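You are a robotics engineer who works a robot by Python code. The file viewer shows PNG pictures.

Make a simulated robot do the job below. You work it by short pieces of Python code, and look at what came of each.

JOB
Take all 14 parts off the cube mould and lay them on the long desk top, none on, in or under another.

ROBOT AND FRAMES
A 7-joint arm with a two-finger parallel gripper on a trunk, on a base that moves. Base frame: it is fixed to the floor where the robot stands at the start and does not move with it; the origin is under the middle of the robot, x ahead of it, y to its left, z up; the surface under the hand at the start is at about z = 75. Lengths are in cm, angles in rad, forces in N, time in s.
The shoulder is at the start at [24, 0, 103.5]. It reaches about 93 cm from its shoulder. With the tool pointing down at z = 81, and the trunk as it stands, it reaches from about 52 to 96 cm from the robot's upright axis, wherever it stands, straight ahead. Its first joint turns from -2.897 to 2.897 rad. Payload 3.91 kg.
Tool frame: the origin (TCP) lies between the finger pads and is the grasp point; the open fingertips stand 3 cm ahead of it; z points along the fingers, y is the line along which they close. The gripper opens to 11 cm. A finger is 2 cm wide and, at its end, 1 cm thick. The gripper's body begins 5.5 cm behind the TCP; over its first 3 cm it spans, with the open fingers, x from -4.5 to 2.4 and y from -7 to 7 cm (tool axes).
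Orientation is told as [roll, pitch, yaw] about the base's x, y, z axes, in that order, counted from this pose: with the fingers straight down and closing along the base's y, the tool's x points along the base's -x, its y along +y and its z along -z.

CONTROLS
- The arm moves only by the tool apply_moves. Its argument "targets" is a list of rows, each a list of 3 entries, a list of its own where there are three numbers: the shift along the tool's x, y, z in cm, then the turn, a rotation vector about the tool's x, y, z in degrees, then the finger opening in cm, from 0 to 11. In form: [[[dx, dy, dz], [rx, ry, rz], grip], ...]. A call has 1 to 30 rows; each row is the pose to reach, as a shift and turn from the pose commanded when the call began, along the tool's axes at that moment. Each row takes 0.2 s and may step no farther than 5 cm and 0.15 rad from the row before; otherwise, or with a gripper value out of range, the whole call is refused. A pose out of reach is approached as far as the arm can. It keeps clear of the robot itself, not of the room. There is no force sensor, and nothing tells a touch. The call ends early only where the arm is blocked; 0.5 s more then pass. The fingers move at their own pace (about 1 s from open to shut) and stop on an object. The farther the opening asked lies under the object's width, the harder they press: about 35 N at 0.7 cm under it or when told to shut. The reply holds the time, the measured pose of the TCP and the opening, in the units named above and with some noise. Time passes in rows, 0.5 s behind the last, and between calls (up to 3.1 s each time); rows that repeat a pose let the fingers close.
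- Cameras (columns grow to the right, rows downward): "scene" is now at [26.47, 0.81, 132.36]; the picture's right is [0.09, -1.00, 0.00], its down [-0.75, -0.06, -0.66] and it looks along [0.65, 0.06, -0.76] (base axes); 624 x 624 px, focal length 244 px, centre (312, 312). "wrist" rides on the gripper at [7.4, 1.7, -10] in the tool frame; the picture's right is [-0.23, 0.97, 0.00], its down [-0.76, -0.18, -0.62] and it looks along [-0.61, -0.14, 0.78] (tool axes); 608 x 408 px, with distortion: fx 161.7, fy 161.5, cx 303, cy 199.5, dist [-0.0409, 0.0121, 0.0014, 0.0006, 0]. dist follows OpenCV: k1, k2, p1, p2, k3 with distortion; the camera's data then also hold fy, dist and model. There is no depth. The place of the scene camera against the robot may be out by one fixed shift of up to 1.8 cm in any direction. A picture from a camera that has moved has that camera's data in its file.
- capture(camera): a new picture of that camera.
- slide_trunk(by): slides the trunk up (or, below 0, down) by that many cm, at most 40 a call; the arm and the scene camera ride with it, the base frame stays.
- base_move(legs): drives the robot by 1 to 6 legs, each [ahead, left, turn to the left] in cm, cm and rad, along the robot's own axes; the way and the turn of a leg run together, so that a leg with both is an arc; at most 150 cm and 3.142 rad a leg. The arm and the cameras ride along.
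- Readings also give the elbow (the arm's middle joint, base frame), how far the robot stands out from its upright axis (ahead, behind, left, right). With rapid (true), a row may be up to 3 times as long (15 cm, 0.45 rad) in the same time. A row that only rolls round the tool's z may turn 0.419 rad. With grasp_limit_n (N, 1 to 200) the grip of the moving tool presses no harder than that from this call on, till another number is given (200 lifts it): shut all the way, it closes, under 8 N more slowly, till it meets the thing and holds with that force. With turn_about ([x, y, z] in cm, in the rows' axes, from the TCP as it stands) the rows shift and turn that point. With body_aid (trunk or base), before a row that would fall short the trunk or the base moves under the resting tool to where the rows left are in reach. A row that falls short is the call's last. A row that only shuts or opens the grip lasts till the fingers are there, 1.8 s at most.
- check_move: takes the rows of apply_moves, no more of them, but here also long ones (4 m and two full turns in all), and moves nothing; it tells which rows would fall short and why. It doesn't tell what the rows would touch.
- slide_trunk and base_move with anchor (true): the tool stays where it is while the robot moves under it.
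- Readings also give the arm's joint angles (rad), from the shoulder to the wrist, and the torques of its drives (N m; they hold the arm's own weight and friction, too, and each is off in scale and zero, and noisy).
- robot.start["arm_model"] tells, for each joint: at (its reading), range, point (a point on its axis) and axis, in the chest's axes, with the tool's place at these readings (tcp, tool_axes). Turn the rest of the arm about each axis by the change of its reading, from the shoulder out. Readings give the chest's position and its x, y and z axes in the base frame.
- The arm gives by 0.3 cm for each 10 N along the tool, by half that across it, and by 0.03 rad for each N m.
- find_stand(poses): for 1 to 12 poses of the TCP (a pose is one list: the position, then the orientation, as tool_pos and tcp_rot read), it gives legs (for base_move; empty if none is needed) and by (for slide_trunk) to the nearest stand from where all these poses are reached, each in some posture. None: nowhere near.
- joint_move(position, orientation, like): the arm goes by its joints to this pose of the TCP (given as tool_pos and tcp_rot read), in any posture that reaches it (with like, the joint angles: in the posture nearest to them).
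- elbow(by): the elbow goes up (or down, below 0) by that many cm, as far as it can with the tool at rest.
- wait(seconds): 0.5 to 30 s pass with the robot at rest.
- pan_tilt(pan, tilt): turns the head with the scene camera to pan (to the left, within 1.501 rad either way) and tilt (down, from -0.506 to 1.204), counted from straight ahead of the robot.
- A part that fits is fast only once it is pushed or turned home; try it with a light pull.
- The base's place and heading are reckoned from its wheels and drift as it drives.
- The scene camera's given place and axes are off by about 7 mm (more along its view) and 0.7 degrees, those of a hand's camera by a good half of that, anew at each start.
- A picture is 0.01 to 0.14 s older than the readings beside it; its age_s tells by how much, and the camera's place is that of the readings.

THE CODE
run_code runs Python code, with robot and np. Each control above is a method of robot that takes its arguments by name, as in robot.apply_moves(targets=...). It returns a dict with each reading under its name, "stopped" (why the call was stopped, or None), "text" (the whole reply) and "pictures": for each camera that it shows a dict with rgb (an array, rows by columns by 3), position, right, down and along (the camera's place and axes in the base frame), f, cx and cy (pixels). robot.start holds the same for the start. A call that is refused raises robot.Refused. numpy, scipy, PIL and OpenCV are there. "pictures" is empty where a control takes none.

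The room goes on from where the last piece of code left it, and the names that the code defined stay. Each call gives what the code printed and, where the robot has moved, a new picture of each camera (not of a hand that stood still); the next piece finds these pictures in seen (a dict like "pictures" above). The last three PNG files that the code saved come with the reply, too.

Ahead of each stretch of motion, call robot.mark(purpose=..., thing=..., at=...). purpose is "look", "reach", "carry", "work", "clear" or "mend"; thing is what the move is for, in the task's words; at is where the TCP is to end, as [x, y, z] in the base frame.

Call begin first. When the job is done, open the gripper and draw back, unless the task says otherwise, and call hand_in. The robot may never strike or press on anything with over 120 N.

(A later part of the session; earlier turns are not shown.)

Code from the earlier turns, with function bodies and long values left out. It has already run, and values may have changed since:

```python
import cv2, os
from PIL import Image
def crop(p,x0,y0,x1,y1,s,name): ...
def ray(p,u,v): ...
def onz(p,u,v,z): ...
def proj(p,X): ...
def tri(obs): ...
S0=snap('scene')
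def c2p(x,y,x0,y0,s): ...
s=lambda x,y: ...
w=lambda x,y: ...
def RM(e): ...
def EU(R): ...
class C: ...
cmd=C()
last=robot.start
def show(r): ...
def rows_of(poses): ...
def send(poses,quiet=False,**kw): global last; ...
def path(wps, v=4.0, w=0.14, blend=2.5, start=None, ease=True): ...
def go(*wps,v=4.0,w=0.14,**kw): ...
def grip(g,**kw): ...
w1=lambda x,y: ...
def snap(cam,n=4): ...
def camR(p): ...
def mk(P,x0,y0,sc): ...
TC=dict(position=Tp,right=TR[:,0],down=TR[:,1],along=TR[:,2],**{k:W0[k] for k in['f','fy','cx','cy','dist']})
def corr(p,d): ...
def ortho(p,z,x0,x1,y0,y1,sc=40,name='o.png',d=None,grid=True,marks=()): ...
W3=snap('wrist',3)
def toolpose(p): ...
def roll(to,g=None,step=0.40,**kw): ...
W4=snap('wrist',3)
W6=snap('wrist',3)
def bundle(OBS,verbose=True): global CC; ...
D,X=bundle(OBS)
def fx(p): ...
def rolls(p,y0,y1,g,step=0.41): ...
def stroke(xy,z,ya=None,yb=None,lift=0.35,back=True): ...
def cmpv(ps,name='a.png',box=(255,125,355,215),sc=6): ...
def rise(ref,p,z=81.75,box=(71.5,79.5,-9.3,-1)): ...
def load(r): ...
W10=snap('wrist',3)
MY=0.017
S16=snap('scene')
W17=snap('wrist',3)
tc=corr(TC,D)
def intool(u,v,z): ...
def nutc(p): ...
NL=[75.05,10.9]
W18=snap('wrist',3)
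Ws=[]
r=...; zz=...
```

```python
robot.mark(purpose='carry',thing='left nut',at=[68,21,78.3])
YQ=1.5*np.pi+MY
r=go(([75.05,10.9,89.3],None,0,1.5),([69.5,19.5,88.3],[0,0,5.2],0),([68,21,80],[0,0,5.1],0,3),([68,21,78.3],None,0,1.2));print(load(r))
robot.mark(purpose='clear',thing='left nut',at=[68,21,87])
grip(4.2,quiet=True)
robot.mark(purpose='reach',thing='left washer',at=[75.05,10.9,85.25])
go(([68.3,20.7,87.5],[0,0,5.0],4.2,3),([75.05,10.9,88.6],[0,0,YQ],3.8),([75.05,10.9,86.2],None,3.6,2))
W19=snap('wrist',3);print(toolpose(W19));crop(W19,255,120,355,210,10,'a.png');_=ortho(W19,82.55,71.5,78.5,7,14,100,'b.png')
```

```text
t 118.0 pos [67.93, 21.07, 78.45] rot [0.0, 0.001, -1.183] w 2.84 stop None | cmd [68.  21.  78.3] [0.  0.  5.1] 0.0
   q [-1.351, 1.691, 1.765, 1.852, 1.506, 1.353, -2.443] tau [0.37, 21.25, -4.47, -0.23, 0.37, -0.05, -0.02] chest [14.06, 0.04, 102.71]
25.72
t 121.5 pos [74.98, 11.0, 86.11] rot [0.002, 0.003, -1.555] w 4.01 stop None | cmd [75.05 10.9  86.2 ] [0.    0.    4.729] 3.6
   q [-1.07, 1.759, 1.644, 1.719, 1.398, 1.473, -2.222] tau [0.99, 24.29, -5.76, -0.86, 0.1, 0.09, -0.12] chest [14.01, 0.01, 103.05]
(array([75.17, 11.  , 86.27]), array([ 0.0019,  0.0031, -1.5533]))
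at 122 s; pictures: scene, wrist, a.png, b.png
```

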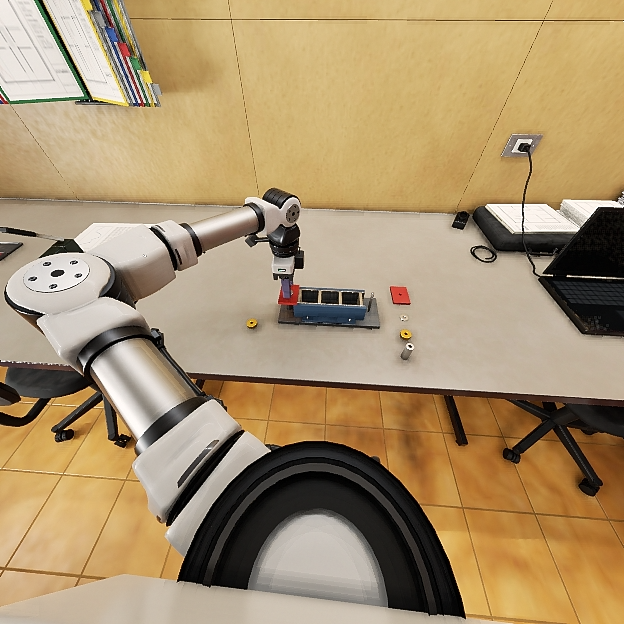

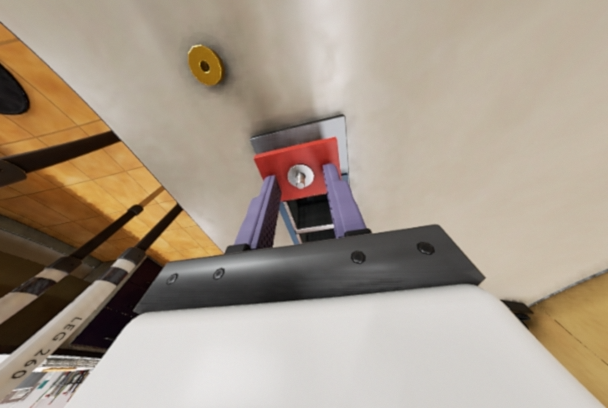

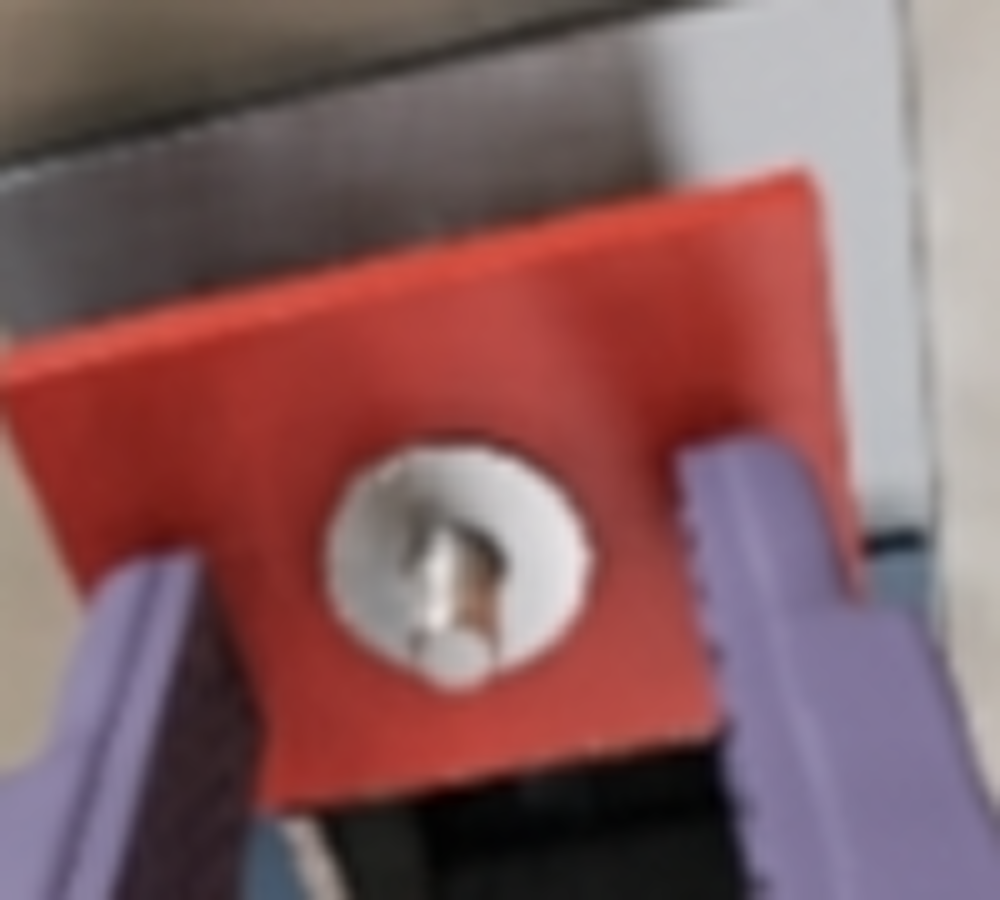

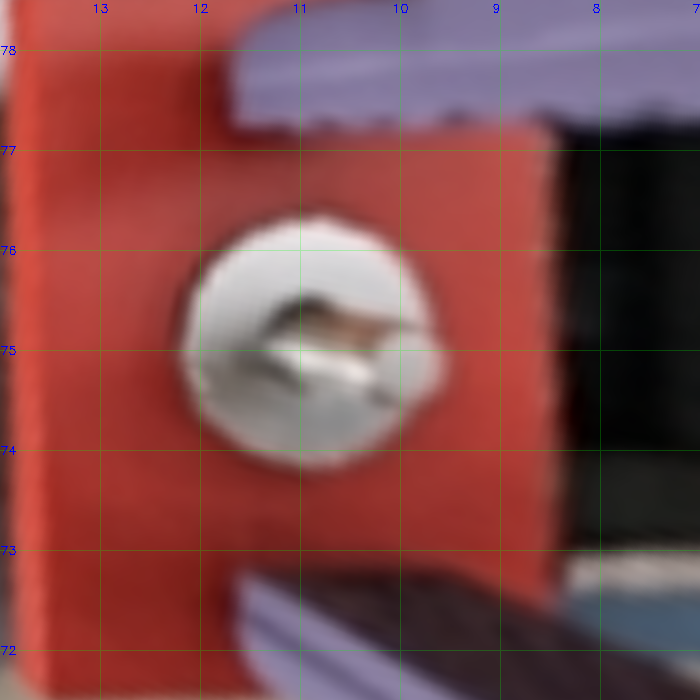

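```python
r=send([(np.array([75.03,10.88,85.5]),cmd.e.copy(),3.3),(np.array([75.03,10.88,85.2]),cmd.e.copy(),3.2),(np.array([75.03,10.88,85.2]),cmd.e.copy(),0)],grasp_limit_n=18);print(load(r))
robot.mark(purpose='carry',thing='left washer',at=[75,22,78.35])
r=go(([75.03,10.88,88.2],None,0,1.2));print(load(r))
p=snap('wrist',2);crop(p,255,120,355,210,8,'a.png')
```

```text
t 122.9 pos [74.97, 10.83, 85.16] rot [0.001, 0.003, -1.555] w 2.23 stop None | cmd [75.03 10.88 85.2 ] [0.    0.    4.729] 0
   q [-1.068, 1.749, 1.656, 1.726, 1.41, 1.461, -2.229] tau [0.98, 24.86, -5.74, -0.57, 0.16, 0.13, -0.18] chest [14.01, 0.01, 103.05]
30.6
t 124.2 pos [74.87, 10.85, 88.14] rot [0.002, 0.003, -1.555] w 2.23 stop None | cmd [75.03 10.88 88.2 ] [0.    0.    4.729] 0.0
   q [-1.073, 1.787, 1.616, 1.719, 1.365, 1.497, -2.22] tau [1.16, 23.97, -5.72, -1.16, 0.0, 0.17, -0.16] chest [14.01, 0.01, 103.05]
29.689999999999998
at 124 s; pictures: scene, wrist, a.png
```

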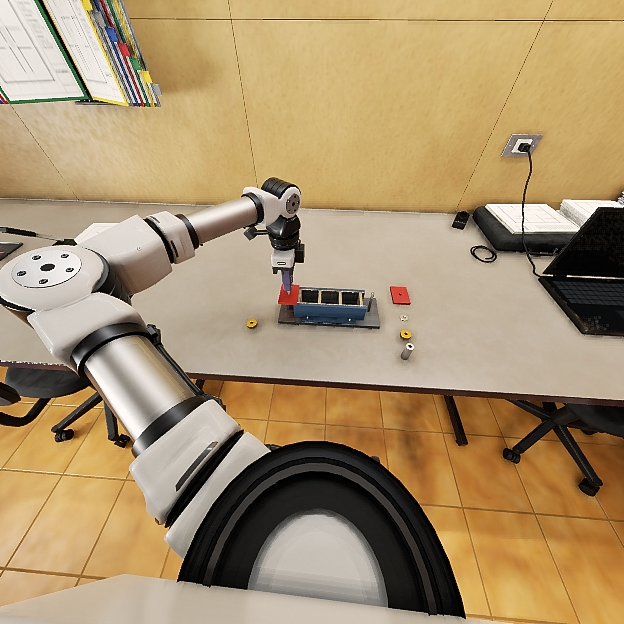

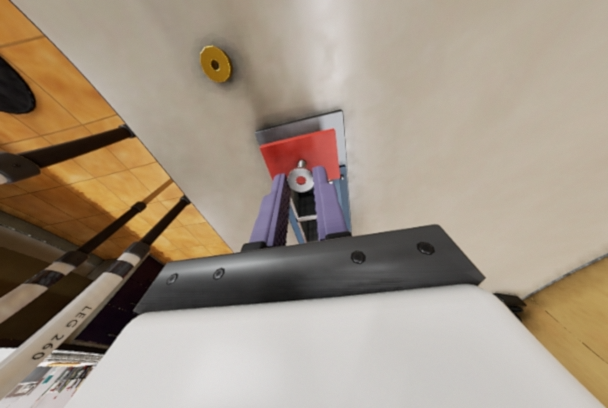

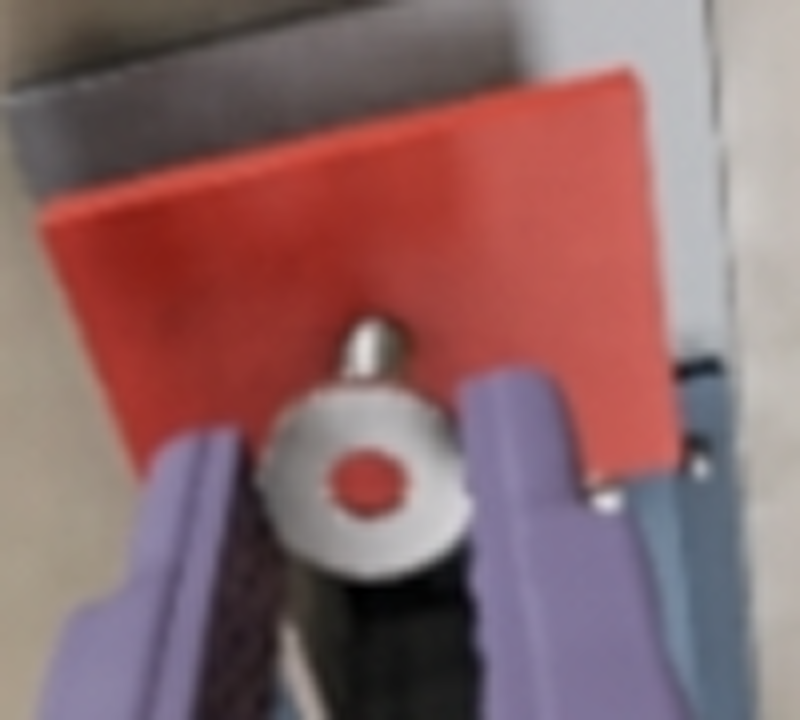

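```python
r=go(([75,20,87.5],None,0),([75,21.5,80],None,0,3),([75,21.5,78.32],None,0,1.2));print(load(r))
robot.mark(purpose='clear',thing='left washer',at=[75,21.5,86])
grip(3.8,quiet=True)
robot.mark(purpose='reach',thing='left clamp',at=[75.05,10.9,84.55])
go(([75,21,87],None,7,3),([75.05,11.0,88.3],None,9.0),([75.05,10.9,86.5],None,9,2))
W20=snap('wrist',3);print(toolpose(W20));_=ortho(W20,82.24,69,81,6,16,70,'b.png')
```

```text
t 126.3 pos [74.97, 21.51, 78.42] rot [0.001, 0.003, -1.555] w 2.23 stop None | cmd [75.   21.5  78.32] [0.    0.    4.729] 0.0
   q [-1.183, 1.651, 1.745, 1.595, 1.497, 1.396, -1.984] tau [0.79, 26.67, -6.05, 0.06, 0.06, 0.08, -0.09] chest [14.0, 0.13, 102.68]
32.72
t 129.0 pos [75.11, 10.75, 86.5] rot [0.002, 0.001, -1.555] w 9.01 stop None | cmd [75.05 10.9  86.5 ] [0.    0.    4.729] 9.0
   q [-1.073, 1.766, 1.63, 1.724, 1.388, 1.484, -2.224] tau [1.36, 23.45, -5.71, -0.72, 0.22, -0.04, -0.18] chest [14.0, 0.13, 102.69]
(array([75.14, 10.79, 86.47]), array([ 1.8000e-03,  1.0000e-04, -1.5555e+00]))
at 129 s; pictures: scene, wrist, b.png
```

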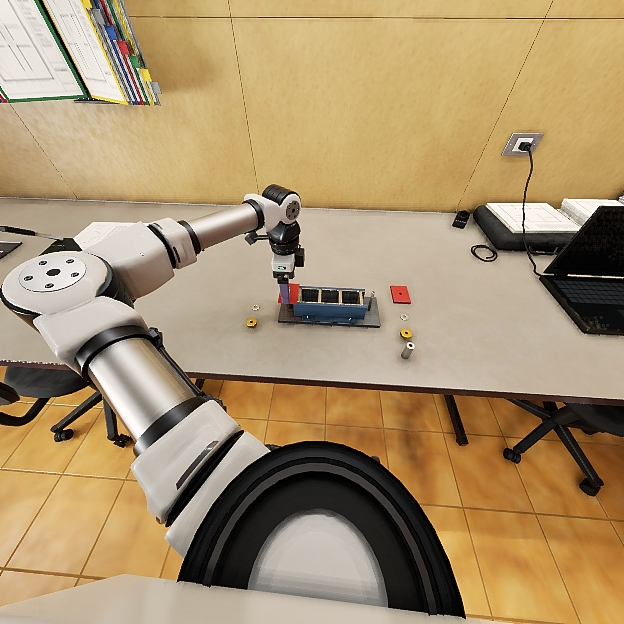

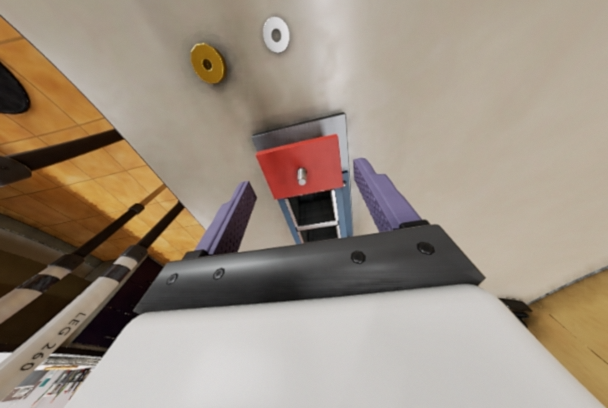

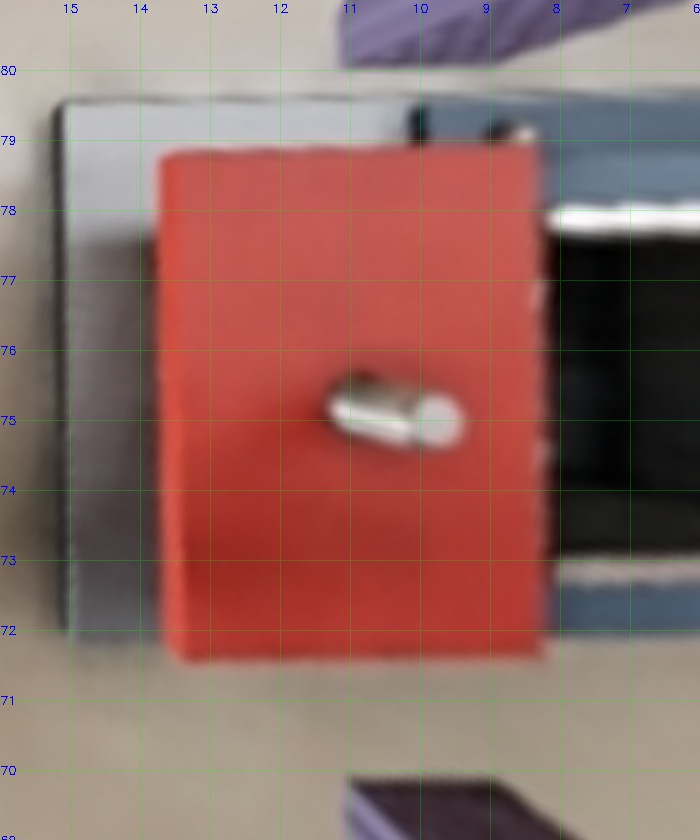

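```python
go(([75.12,10.92,84.55],None,8.3,1.8))
grip(0,grasp_limit_n=30)
robot.mark(purpose='carry',thing='left clamp',at=[84,21.5,78.35])
r=go(([75.12,10.92,88.6],None,0,1.3));print(load(r))
assert 7<r['width']<7.8 and load(r)<35
r=go(([82.5,20.5,88],None,0),([84,21.5,80],None,0,3),([84,21.5,78.35],None,0,1.2));print(load(r))
robot.mark(purpose='clear',thing='left clamp',at=[84,21.5,86])
grip(8.8,quiet=True)
robot.mark(purpose='reach',thing='left spacer sleeve',at=[75.1,10.9,82.5])
go(([83.5,21,87],None,7,3),([75.1,11.0,88.3],None,4.0))
W21=snap('wrist',3);print(toolpose(W21));_=ortho(W21,81.45,69,81,6,16,70,'b.png')
```

```text
t 130.1 pos [74.96, 10.99, 84.65] rot [0.002, 0.001, -1.555] w 8.5 stop None | cmd [75.12 10.92 84.55] [0.    0.    4.729] 8.3
   q [-1.07, 1.744, 1.658, 1.723, 1.415, 1.459, -2.225] tau [0.92, 24.19, -5.88, -0.87, 0.05, 0.18, -0.07] chest [14.0, 0.13, 102.68]
t 131.3 pos [74.95, 10.99, 84.64] rot [0.001, 0.0, -1.556] w 7.38 stop None | cmd [75.12 10.92 84.55] [0.    0.    4.729] 0
   q [-1.07, 1.744, 1.658, 1.724, 1.415, 1.459, -2.225] tau [0.93, 24.68, -5.66, -0.52, 0.11, 0.15, -0.11] chest [14.0, 0.13, 102.68]
t 132.5 pos [75.06, 10.93, 88.62] rot [-0.001, 0.0, -1.556] w 7.38 stop None | cmd [75.12 10.92 88.6 ] [0.    0.    4.729] 0.0
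   q [-1.073, 1.794, 1.602, 1.709, 1.354, 1.508, -2.213] tau [1.01, 25.36, -6.5, -1.11, 0.08, 0.18, -0.16] chest [14.01, 0.13, 102.68]
31.86
t 134.5 pos [83.85, 21.53, 78.27] rot [-0.001, 0.002, -1.556] w 7.38 stop None | cmd [84.   21.5  78.35] [0.    0.    4.729] 0.0
   q [-0.927, 1.614, 1.747, 1.182, 1.464, 1.424, -1.831] tau [0.59, 32.22, -5.63, -0.42, 0.15, -0.08, -0.02] chest [14.01, 0.13, 102.68]
37.85
t 137.2 pos [75.17, 10.91, 88.45] rot [-0.001, 0.002, -1.554] w 3.98 stop None | cmd [75.1 11.  88.3] [0.    0.    4.729] 4.0
   q [-1.072, 1.785, 1.602, 1.707, 1.363, 1.511, -2.213] tau [1.5, 23.83, -5.95, -0.81, 0.01, 0.24, -0.02] chest [13.97, -0.06, 102.86]
(array([75.41, 10.95, 88.39]), array([-1.0000e-04,  2.2000e-03, -1.5523e+00]))
at 137 s; pictures: scene, wrist, b.png
```

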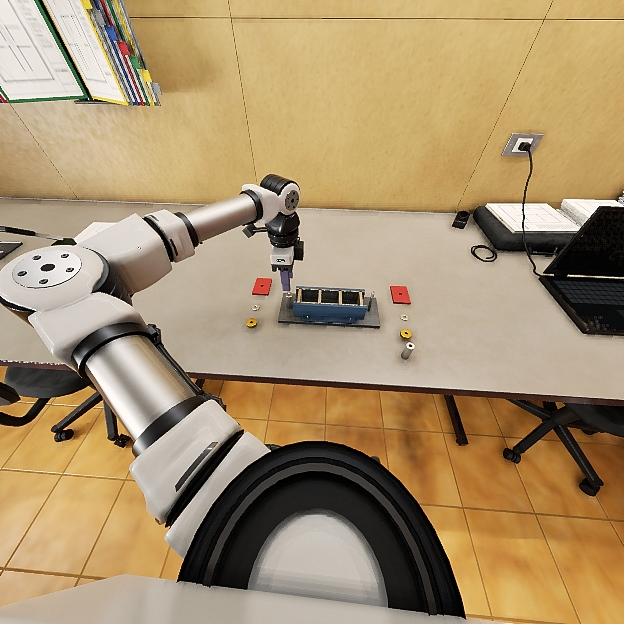

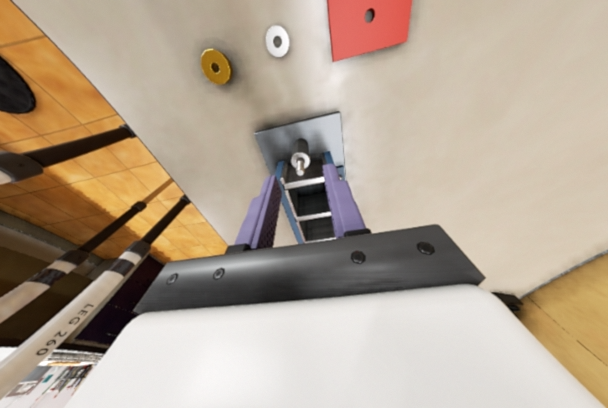

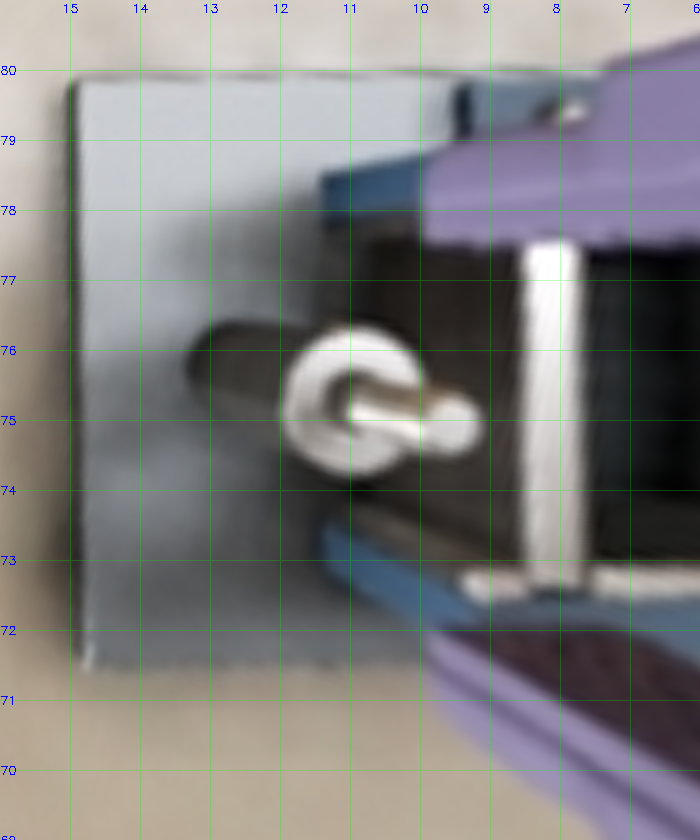

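```python
go(([75.05,10.95,82.5],None,3.4,2.5))
grip(0,grasp_limit_n=20)
robot.mark(purpose='carry',thing='left spacer sleeve',at=[61.5,20.5,81.25])
r=go(([75.05,10.95,84],None,0,1.0),([75.05,10.95,91.5],None,0,2.2));print(load(r))
assert 1.5<r['width']<2.2 and load(r)<35
r=go(([63,19.5,89],[0,0,4.2],0),([61.5,20.5,83],[0,0,4.0],0,3),([61.5,20.5,81.22],None,0,1.0));print(load(r))
p=snap('wrist',2);crop(p,235,100,375,220,6,'a.png')
```

```text
t 138.4 pos [75.08, 11.04, 82.58] rot [-0.003, -0.003, -1.553] w 3.48 stop None | cmd [75.05 10.95 82.5 ] [0.    0.    4.729] 3.4
   q [-1.063, 1.716, 1.688, 1.719, 1.442, 1.435, -2.227] tau [1.19, 23.6, -5.6, -0.35, 0.17, 0.01, -0.15] chest [13.97, -0.06, 102.86]
t 139.9 pos [75.03, 11.01, 82.63] rot [-0.003, -0.003, -1.553] w 1.86 stop None | cmd [75.05 10.95 82.5 ] [0.    0.    4.729] 0
   q [-1.063, 1.717, 1.688, 1.721, 1.44, 1.436, -2.227] tau [0.75, 25.3, -6.21, -0.08, 0.15, -0.07, -0.15] chest [13.96, -0.06, 102.86]
t 141.5 pos [74.98, 10.88, 91.62] rot [-0.005, -0.001, -1.553] w 1.88 stop None | cmd [75.05 10.95 91.5 ] [0.    0.    4.729] 0.0
   q [-1.075, 1.831, 1.566, 1.693, 1.309, 1.546, -2.203] tau [1.35, 24.44, -5.85, -1.45, 0.04, 0.16, -0.13] chest [13.97, -0.06, 102.85]
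30.29
t 143.6 pos [61.33, 20.48, 81.38] rot [0.001, -0.004, -2.283] w 1.88 stop None | cmd [61.5  20.5  81.22] [0. 0. 4.] 0.0
   q [-1.536, 1.658, 1.655, 2.073, 1.531, 1.454, -1.391] tau [1.01, 20.83, -5.22, -0.05, 0.1, 0.18, -0.08] chest [14.03, -0.04, 102.96]
26.049999999999997
at 144 s; pictures: scene, wrist, a.png
```

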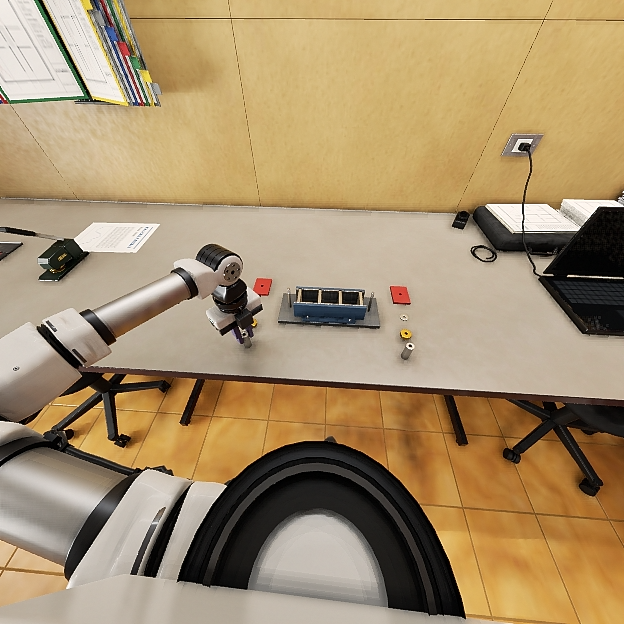

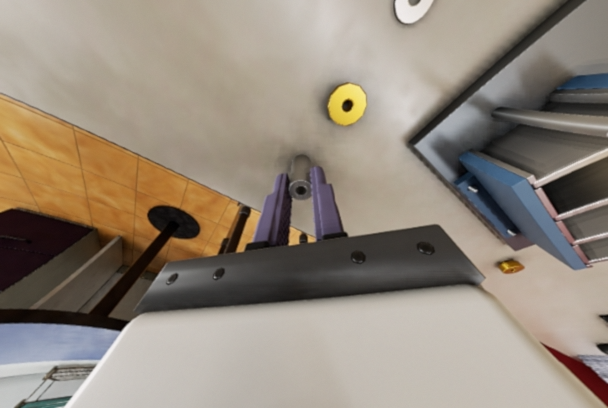

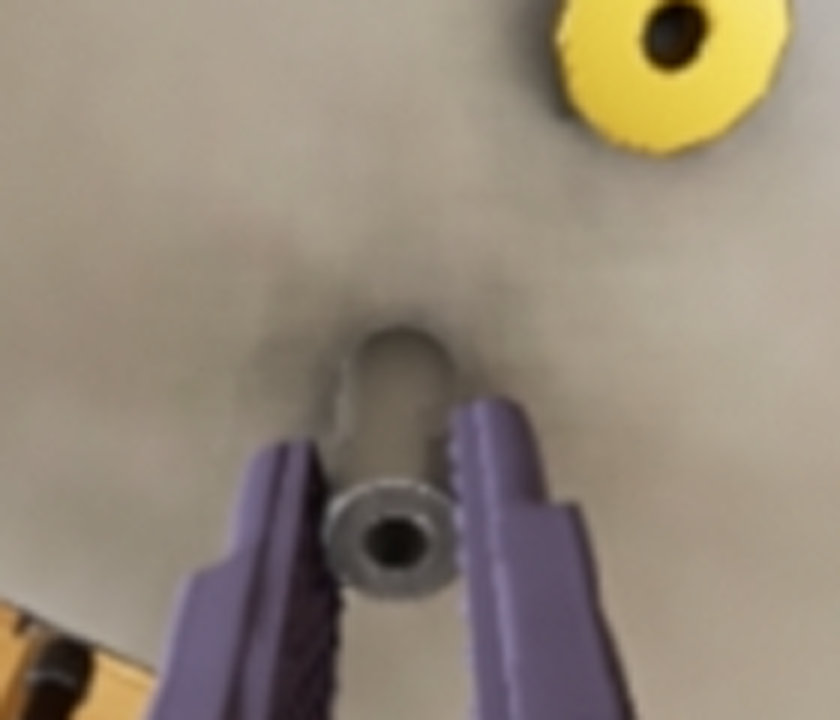

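```python
def sideview(p,x,name,y0=-5,y1=6,z0=-6,z1=4,sc=80):
    ys=np.arange(y0,y1,1/sc);zs=np.arange(z0,z1,1/sc)
    G=np.stack(np.meshgrid(zs,ys,indexing='ij'),-1);P3=np.stack([np.full(G.shape[:2],x),G[...,1],G[...,0]],-1)
    uv=proj(tc,P3.reshape(-1,3)).reshape(G.shape).astype(np.float32)
    im=cv2.remap(p['rgb'],uv[...,0],uv[...,1],cv2.INTER_CUBIC);ov=im.copy()
    for z in range(z0,z1):cv2.line(ov,(0,int((z-z0)*sc)),(im.shape[1],int((z-z0)*sc)),(0,255,0),1)
    for y in range(y0,y1):cv2.line(ov,(int((y-y0)*sc),0),(int((y-y0)*sc),im.shape[0]),(0,255,0),1)
    im=cv2.addWeighted(im,.7,ov,.3,0)
    for z in range(z0,z1):cv2.putText(im,str(z),(0,int((z-z0)*sc)+4),0,.5,(255,0,0),1)
    for y in range(y0,y1):cv2.putText(im,str(y),(int((y-y0)*sc),14),0,.5,(255,0,0),1)
    Image.fromarray(im).save(name)
sideview(W10,1.0,'a.png')
crop(S16,255,235,325,300,12,'b.png');crop(robot.start['pictures']['scene'],340,180,500,280,7,'c.png')
```

```text
at 144 s; pictures: a.png, b.png, c.png
```

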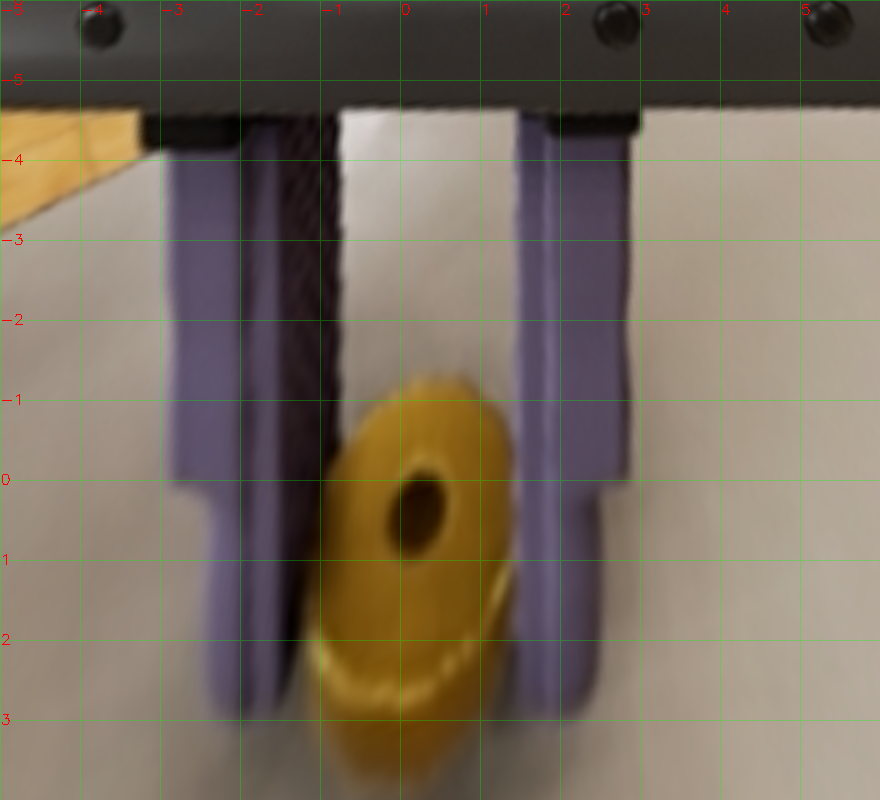

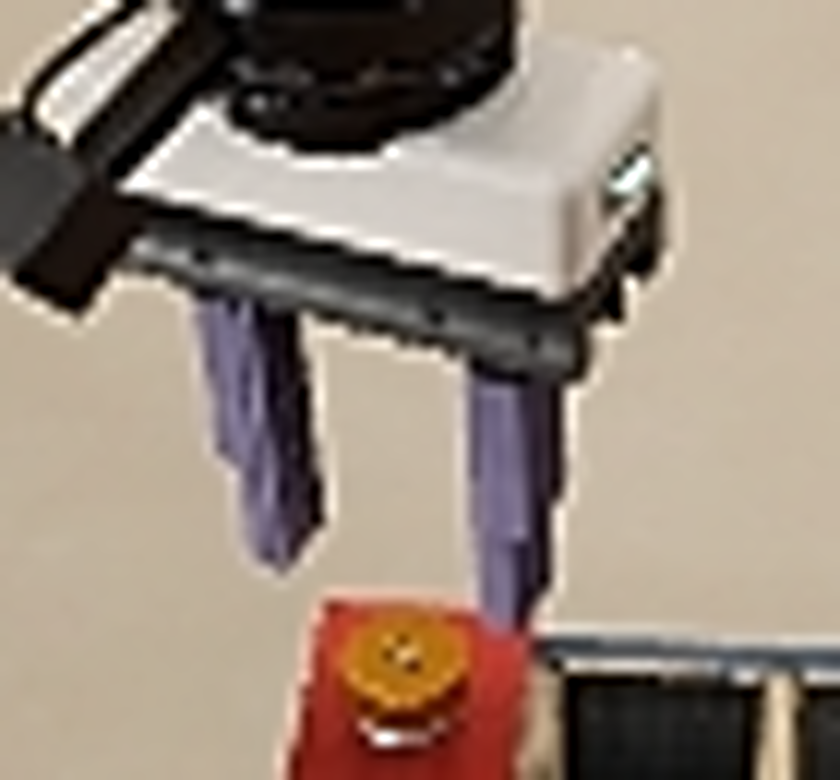

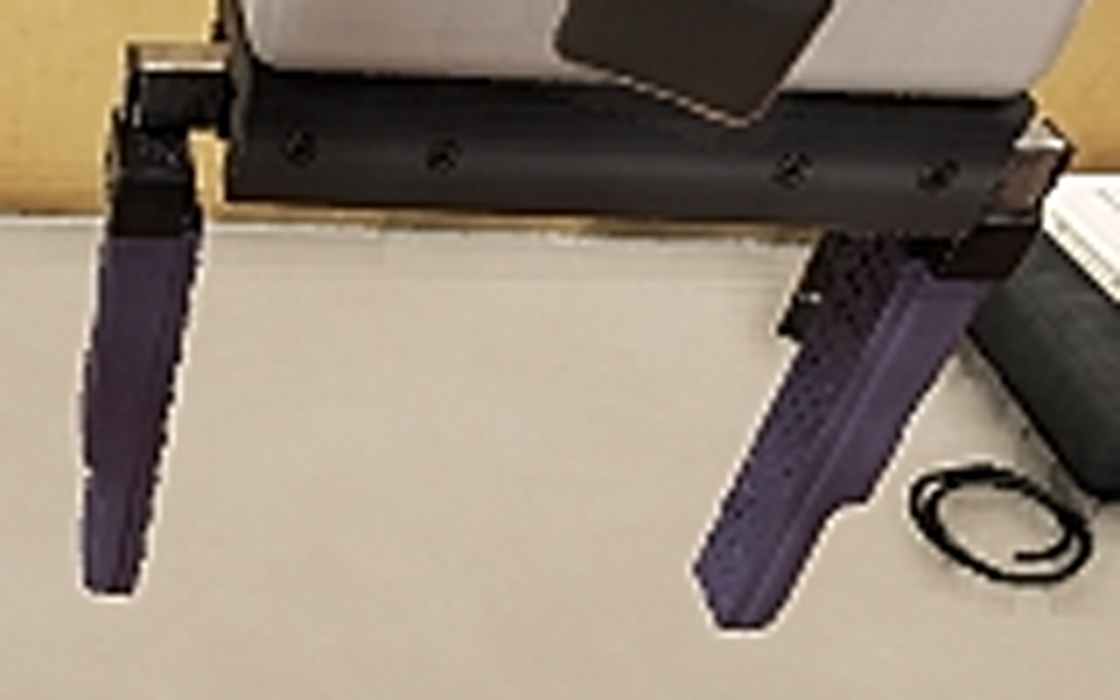

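```python
ZD=75.27;YP=np.pi+MY
def laypose(P,yaw,r,L=6.5,h=0.0):
    e=np.array([r,0,yaw]);R=RM(e);up=R[:,1]*np.sign(R[2,1])
    return np.r_[P,ZD+h]-L*R[:,2]+0.4*up,e
print(last['elbow'])
for P,yaw,r in [([88,33],1.5*np.pi,0.95),([79,33],1.5*np.pi,0.95),([88,-34],.5*np.pi,-0.95),([79,-34],.5*np.pi,-0.95)]:
    p,e=laypose(P,yaw,r);print(p.round(2),e.round(2),RM(e)[:,2].round(2))
    y0=8 if P[1]>0 else -9
    ps=[([75,y0,91.5],[0,0,YP],0),((np.array([75,y0,91.5])+p+[0,0,6])/2,(e+[0,0,YP])/2,0),(p+[0,0,4],e,0),(p,e,0),(p+[-4,0,0.3],e,3)]
    print(robot.check_move(targets=rows_of(ps))['text'])
for uv in[(537,280),(580,335),(472,220),(45,283),(90,255),(135,252)]:print(onz(S0,*uv,ZD).round(0))
```

```text
[28.86, 35.62, 105.62]
[82.95 33.   79.38] [0.95 0.   4.71] [ 0.81 -0.   -0.58]
every row is in reach
[73.95 33.   79.38] [0.95 0.   4.71] [ 0.81 -0.   -0.58]
every row is in reach
[ 82.95 -34.    79.38] [-0.95  0.    1.57] [ 0.81 -0.   -0.58]
every row is in reach
[ 73.95 -34.    79.38] [-0.95  0.    1.57] [ 0.81 -0.   -0.58]
every row is in reach
[ 97. -72.  75.]
[ 74. -72.  75.]
[138. -64.  75.]
[81. 98. 75.]
[98. 94. 75.]
[101.  77.  75.]
at 144 s; pictures: scene, wrist
```

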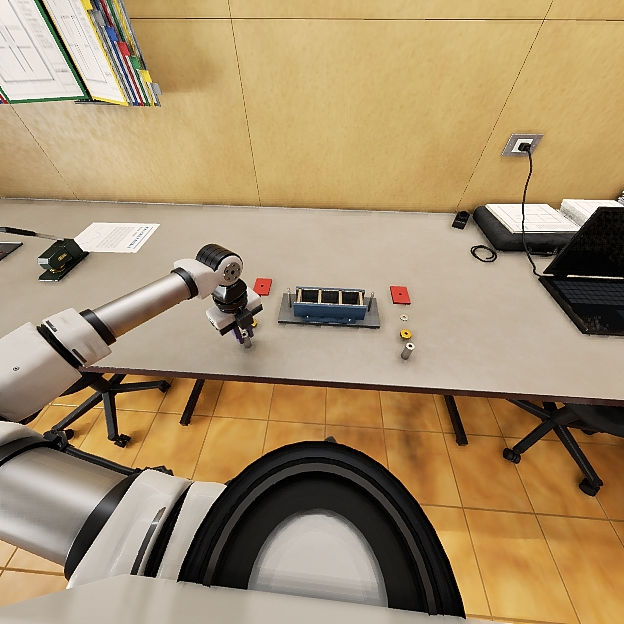

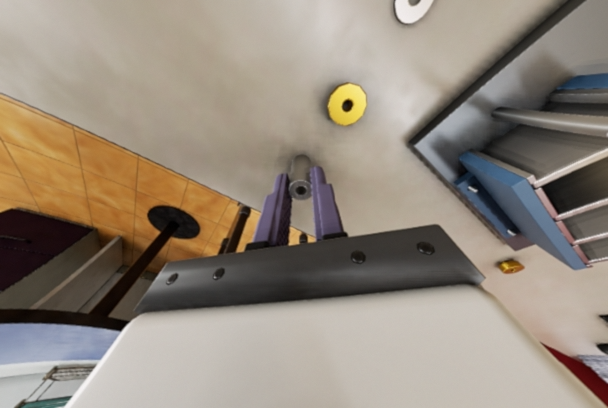

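```python
robot.mark(purpose='clear',thing='left spacer sleeve',at=[61.5,20.5,87])
grip(4.0,quiet=True)
robot.mark(purpose='reach',thing='left end plate',at=[75.15,7.9,82.95])
go(([61.5,20.5,86],[0,0,4.0],4.0,3),([64,18,89.5],[0,0,3.8],3.2),([75.15,7.85,89.5],[0,0,YP],1.8),([75.15,7.85,87.6],None,1.8,2))
W22=snap('wrist',3);print(toolpose(W22),last['width']);_=ortho(W22,81.45,69,82,-12,15,48,'a.png');_=ortho(W22,81.45,71,80,4,13,100,'b.png');crop(W22,255,110,355,210,8,'c.png')
```

```text
t 146.9 pos [75.1, 7.71, 87.58] rot [-0.002, 0.003, -3.127] w 2.28 stop None | cmd [75.15  7.85 87.6 ] [0.    0.    3.159] 1.8
   q [-1.026, 1.707, 1.552, 1.738, 1.436, 1.564, -0.73] tau [0.92, 24.37, -6.23, -0.89, -0.01, 0.17, -0.04] chest [14.1, 0.03, 102.74]
(array([75.11,  7.63, 87.53]), array([-1.4000e-03,  3.6000e-03, -3.1257e+00])) 2.28
at 147 s; pictures: scene, wrist, a.png, b.png, c.png
```

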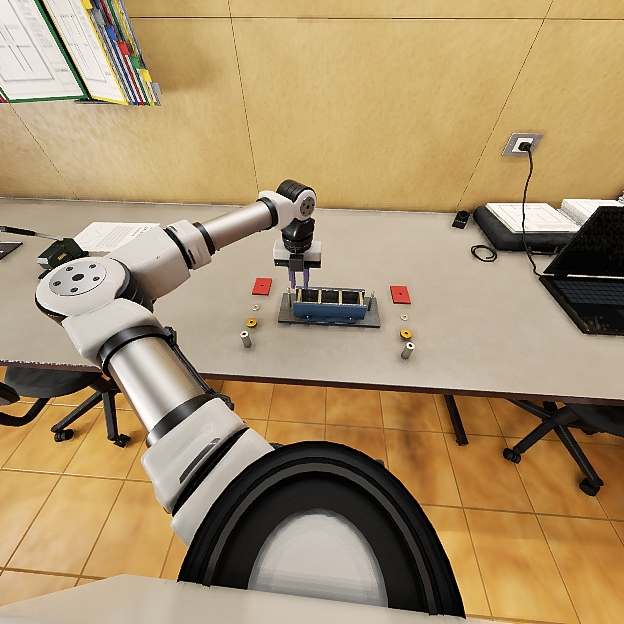

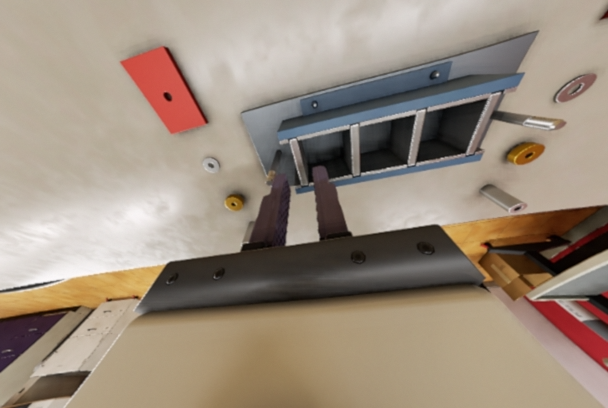

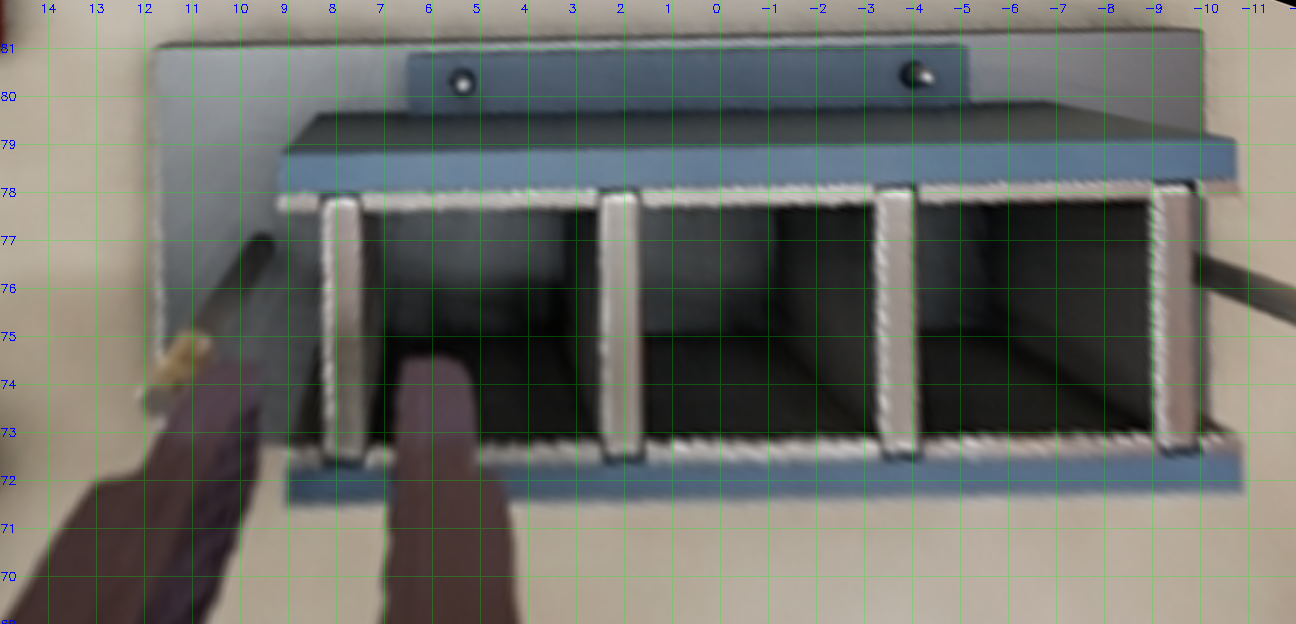

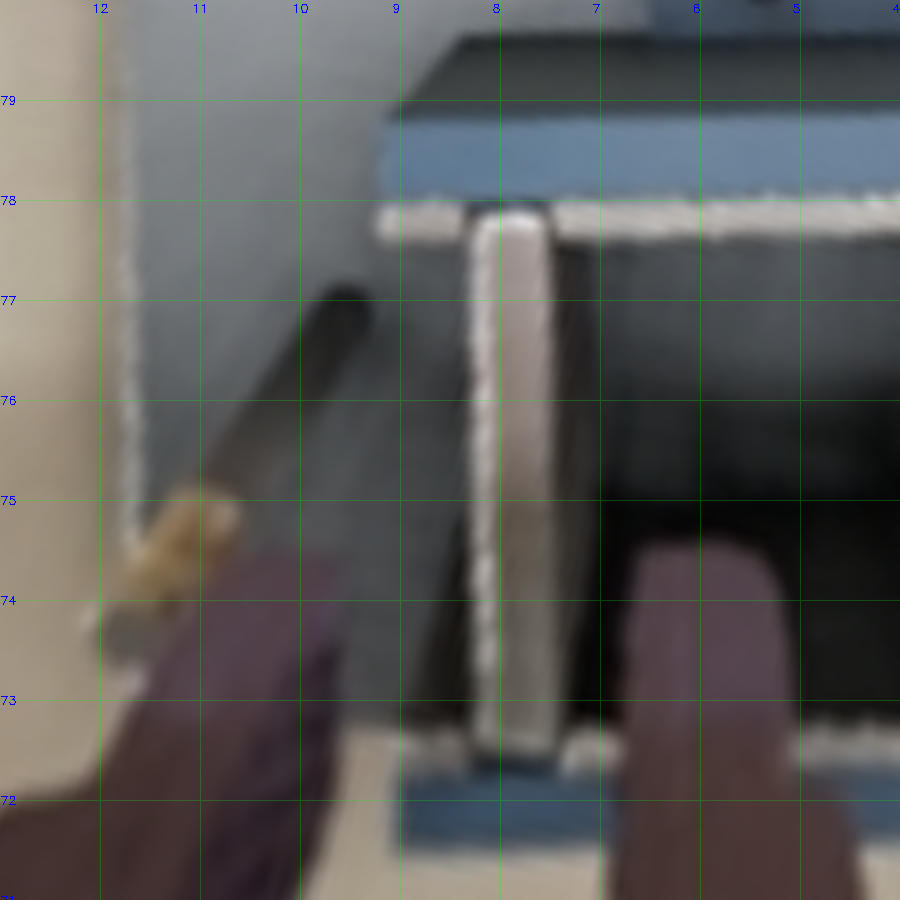

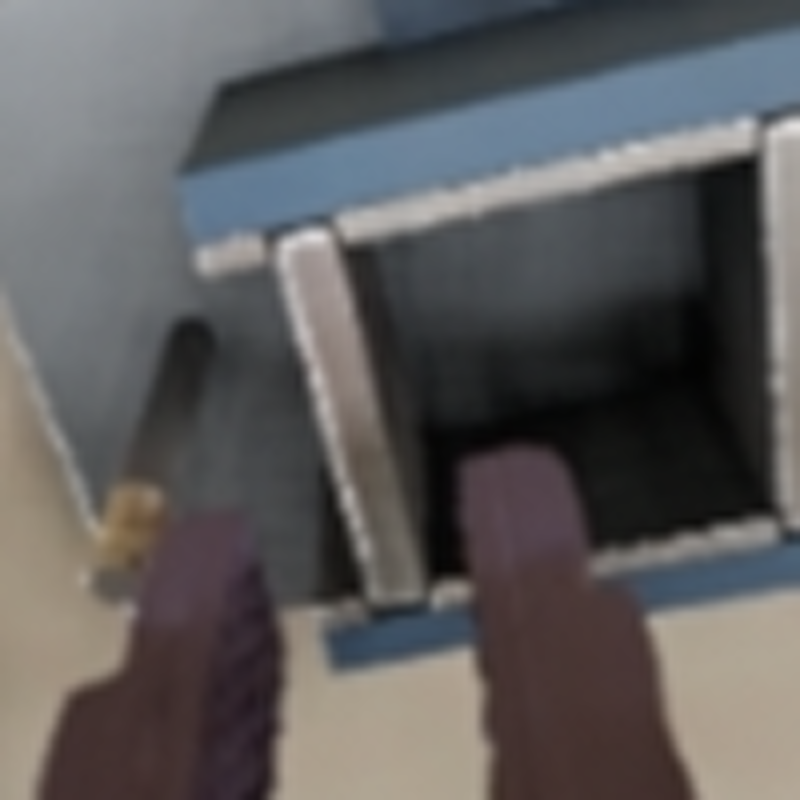

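```python
_path=path
def path(wps,v=4.0,w=0.14,**kw):
    out=_path(wps,v,w,**kw)
    # fingers get whole steps, not a ramp
    gs=[cmd.g]+[wp[2] for wp in wps if wp[2] is not None];res=[];k=0
    for p,e,g in out:
        while k<len(gs)-1 and (abs(gs[k+1]-gs[k])<1e-9 or (g-gs[k])*np.sign(gs[k+1]-gs[k])>0.25*abs(gs[k+1]-gs[k])):k+=1
        res.append((p,e,gs[k]))
    res[-1]=(res[-1][0],res[-1][1],gs[-1]);return res
go(([75.2,8.0,84.9],None,1.48,1.3))
W23=snap('wrist',3);print(toolpose(W23),last['width']);_=ortho(W23,81.45,71,80,4,13,100,'b.png');crop(W23,255,110,355,210,8,'c.png')
```

```text
t 148.0 pos [75.08, 7.92, 84.93] rot [-0.002, 0.003, -3.127] w 1.46 stop None | cmd [75.2  8.  84.9] [0.    0.    3.159] 1.48
   q [-1.028, 1.676, 1.593, 1.745, 1.475, 1.529, -0.73] tau [1.35, 23.8, -5.9, -0.71, 0.18, -0.02, -0.05] chest [14.1, 0.03, 102.74]
(array([75.04,  8.05, 84.96]), array([-1.600e-03,  4.000e-03, -3.126e+00])) 1.46
at 148 s; pictures: scene, wrist, b.png, c.png
```

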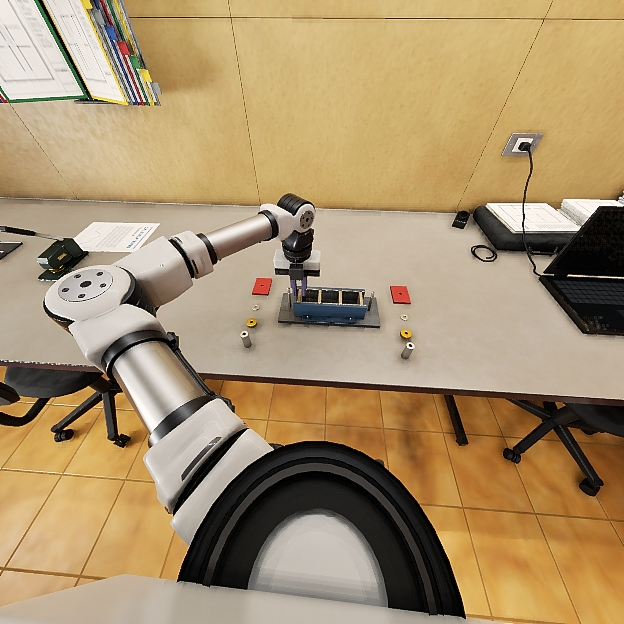

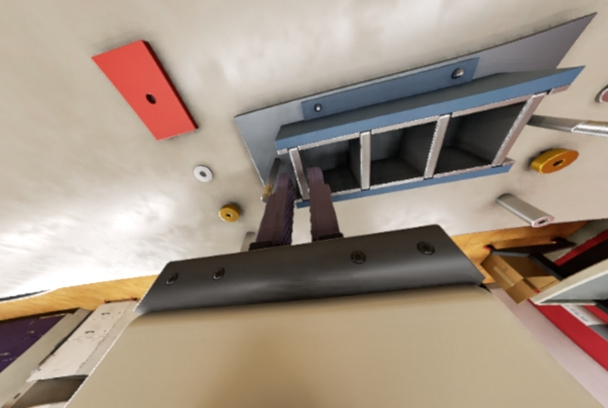

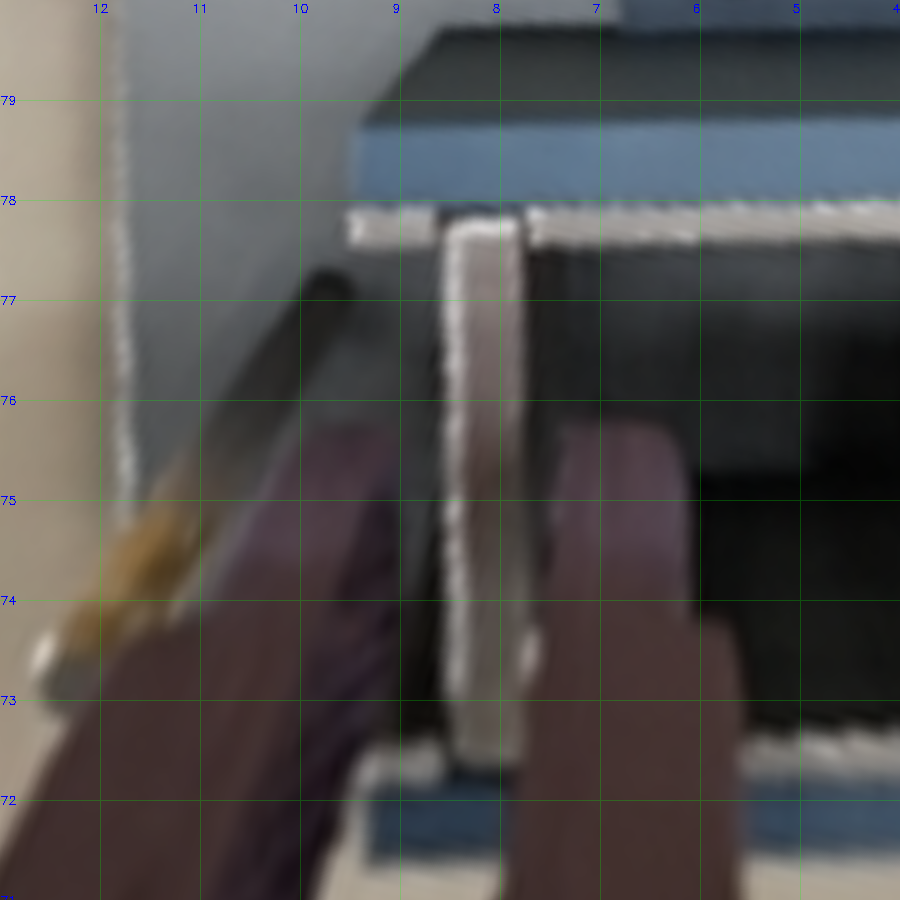

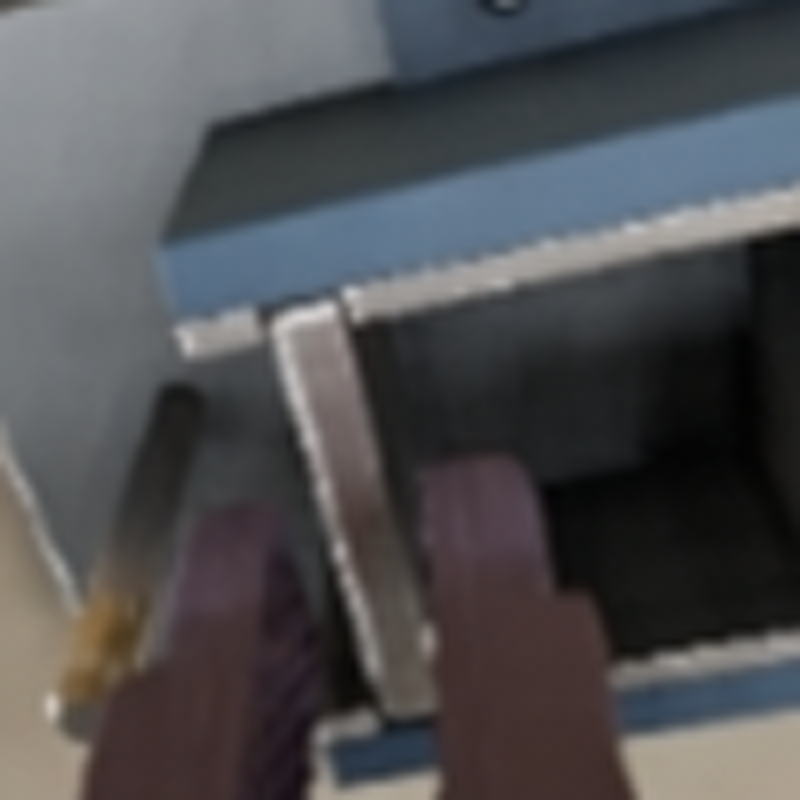

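```python
r=go(([75.2,8.03,82.95],None,None,1.0));print(load(r))
assert load(r)>27.5
r=grip(0,grasp_limit_n=25)
robot.mark(purpose='carry',thing='left end plate',at=[83,33,79.4])
r=go(([75.2,8.03,84.2],None,None,0.8));print(load(r))
assert load(r)<37
r=go(([75.2,8.03,88.5],None,None,1.6),([75.2,8.03,91.5],None,None,2.5));print(load(r))
p=snap('wrist',2);crop(p,235,100,375,220,7,'a.png');S=snap('scene');crop(S,255,240,355,340,9,'b.png')
```

```text
t 149.2 pos [75.16, 7.96, 82.79] rot [-0.002, 0.003, -3.127] w 1.46 stop None | cmd [75.2   8.03 82.95] [0.    0.    3.159] 1.48
   q [-1.026, 1.642, 1.613, 1.745, 1.511, 1.515, -0.733] tau [0.62, 24.34, -5.97, 0.03, 0.18, -0.04, -0.13] chest [14.08, 0.03, 102.66]
30.31
t 150.0 pos [75.16, 7.96, 82.79] rot [-0.002, 0.003, -3.127] w 0.75 stop None | cmd [75.2   8.03 82.95] [0.    0.    3.159] 0
   q [-1.026, 1.642, 1.613, 1.745, 1.511, 1.515, -0.733] tau [0.84, 24.5, -5.84, -0.28, 0.06, 0.09, -0.08] chest [14.08, 0.03, 102.66]
t 150.9 pos [75.13, 7.83, 84.25] rot [-0.002, 0.005, -3.127] w 0.75 stop None | cmd [75.2   8.03 84.2 ] [0.    0.    3.159] 0
   q [-1.026, 1.66, 1.593, 1.745, 1.491, 1.531, -0.731] tau [0.93, 25.02, -6.28, -0.67, 0.05, 0.2, -0.04] chest [14.09, 0.03, 102.66]
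31.3
t 152.4 pos [75.17, 7.83, 91.46] rot [-0.002, 0.003, -3.127] w 0.75 stop None | cmd [75.2   8.03 91.5 ] [0.    0.    3.159] 0
   q [-1.025, 1.754, 1.491, 1.712, 1.382, 1.621, -0.716] tau [1.27, 26.12, -6.19, -1.16, -0.03, 0.18, -0.06] chest [14.09, 0.03, 102.66]
32.31
at 152 s; pictures: scene, wrist, a.png, b.png
```

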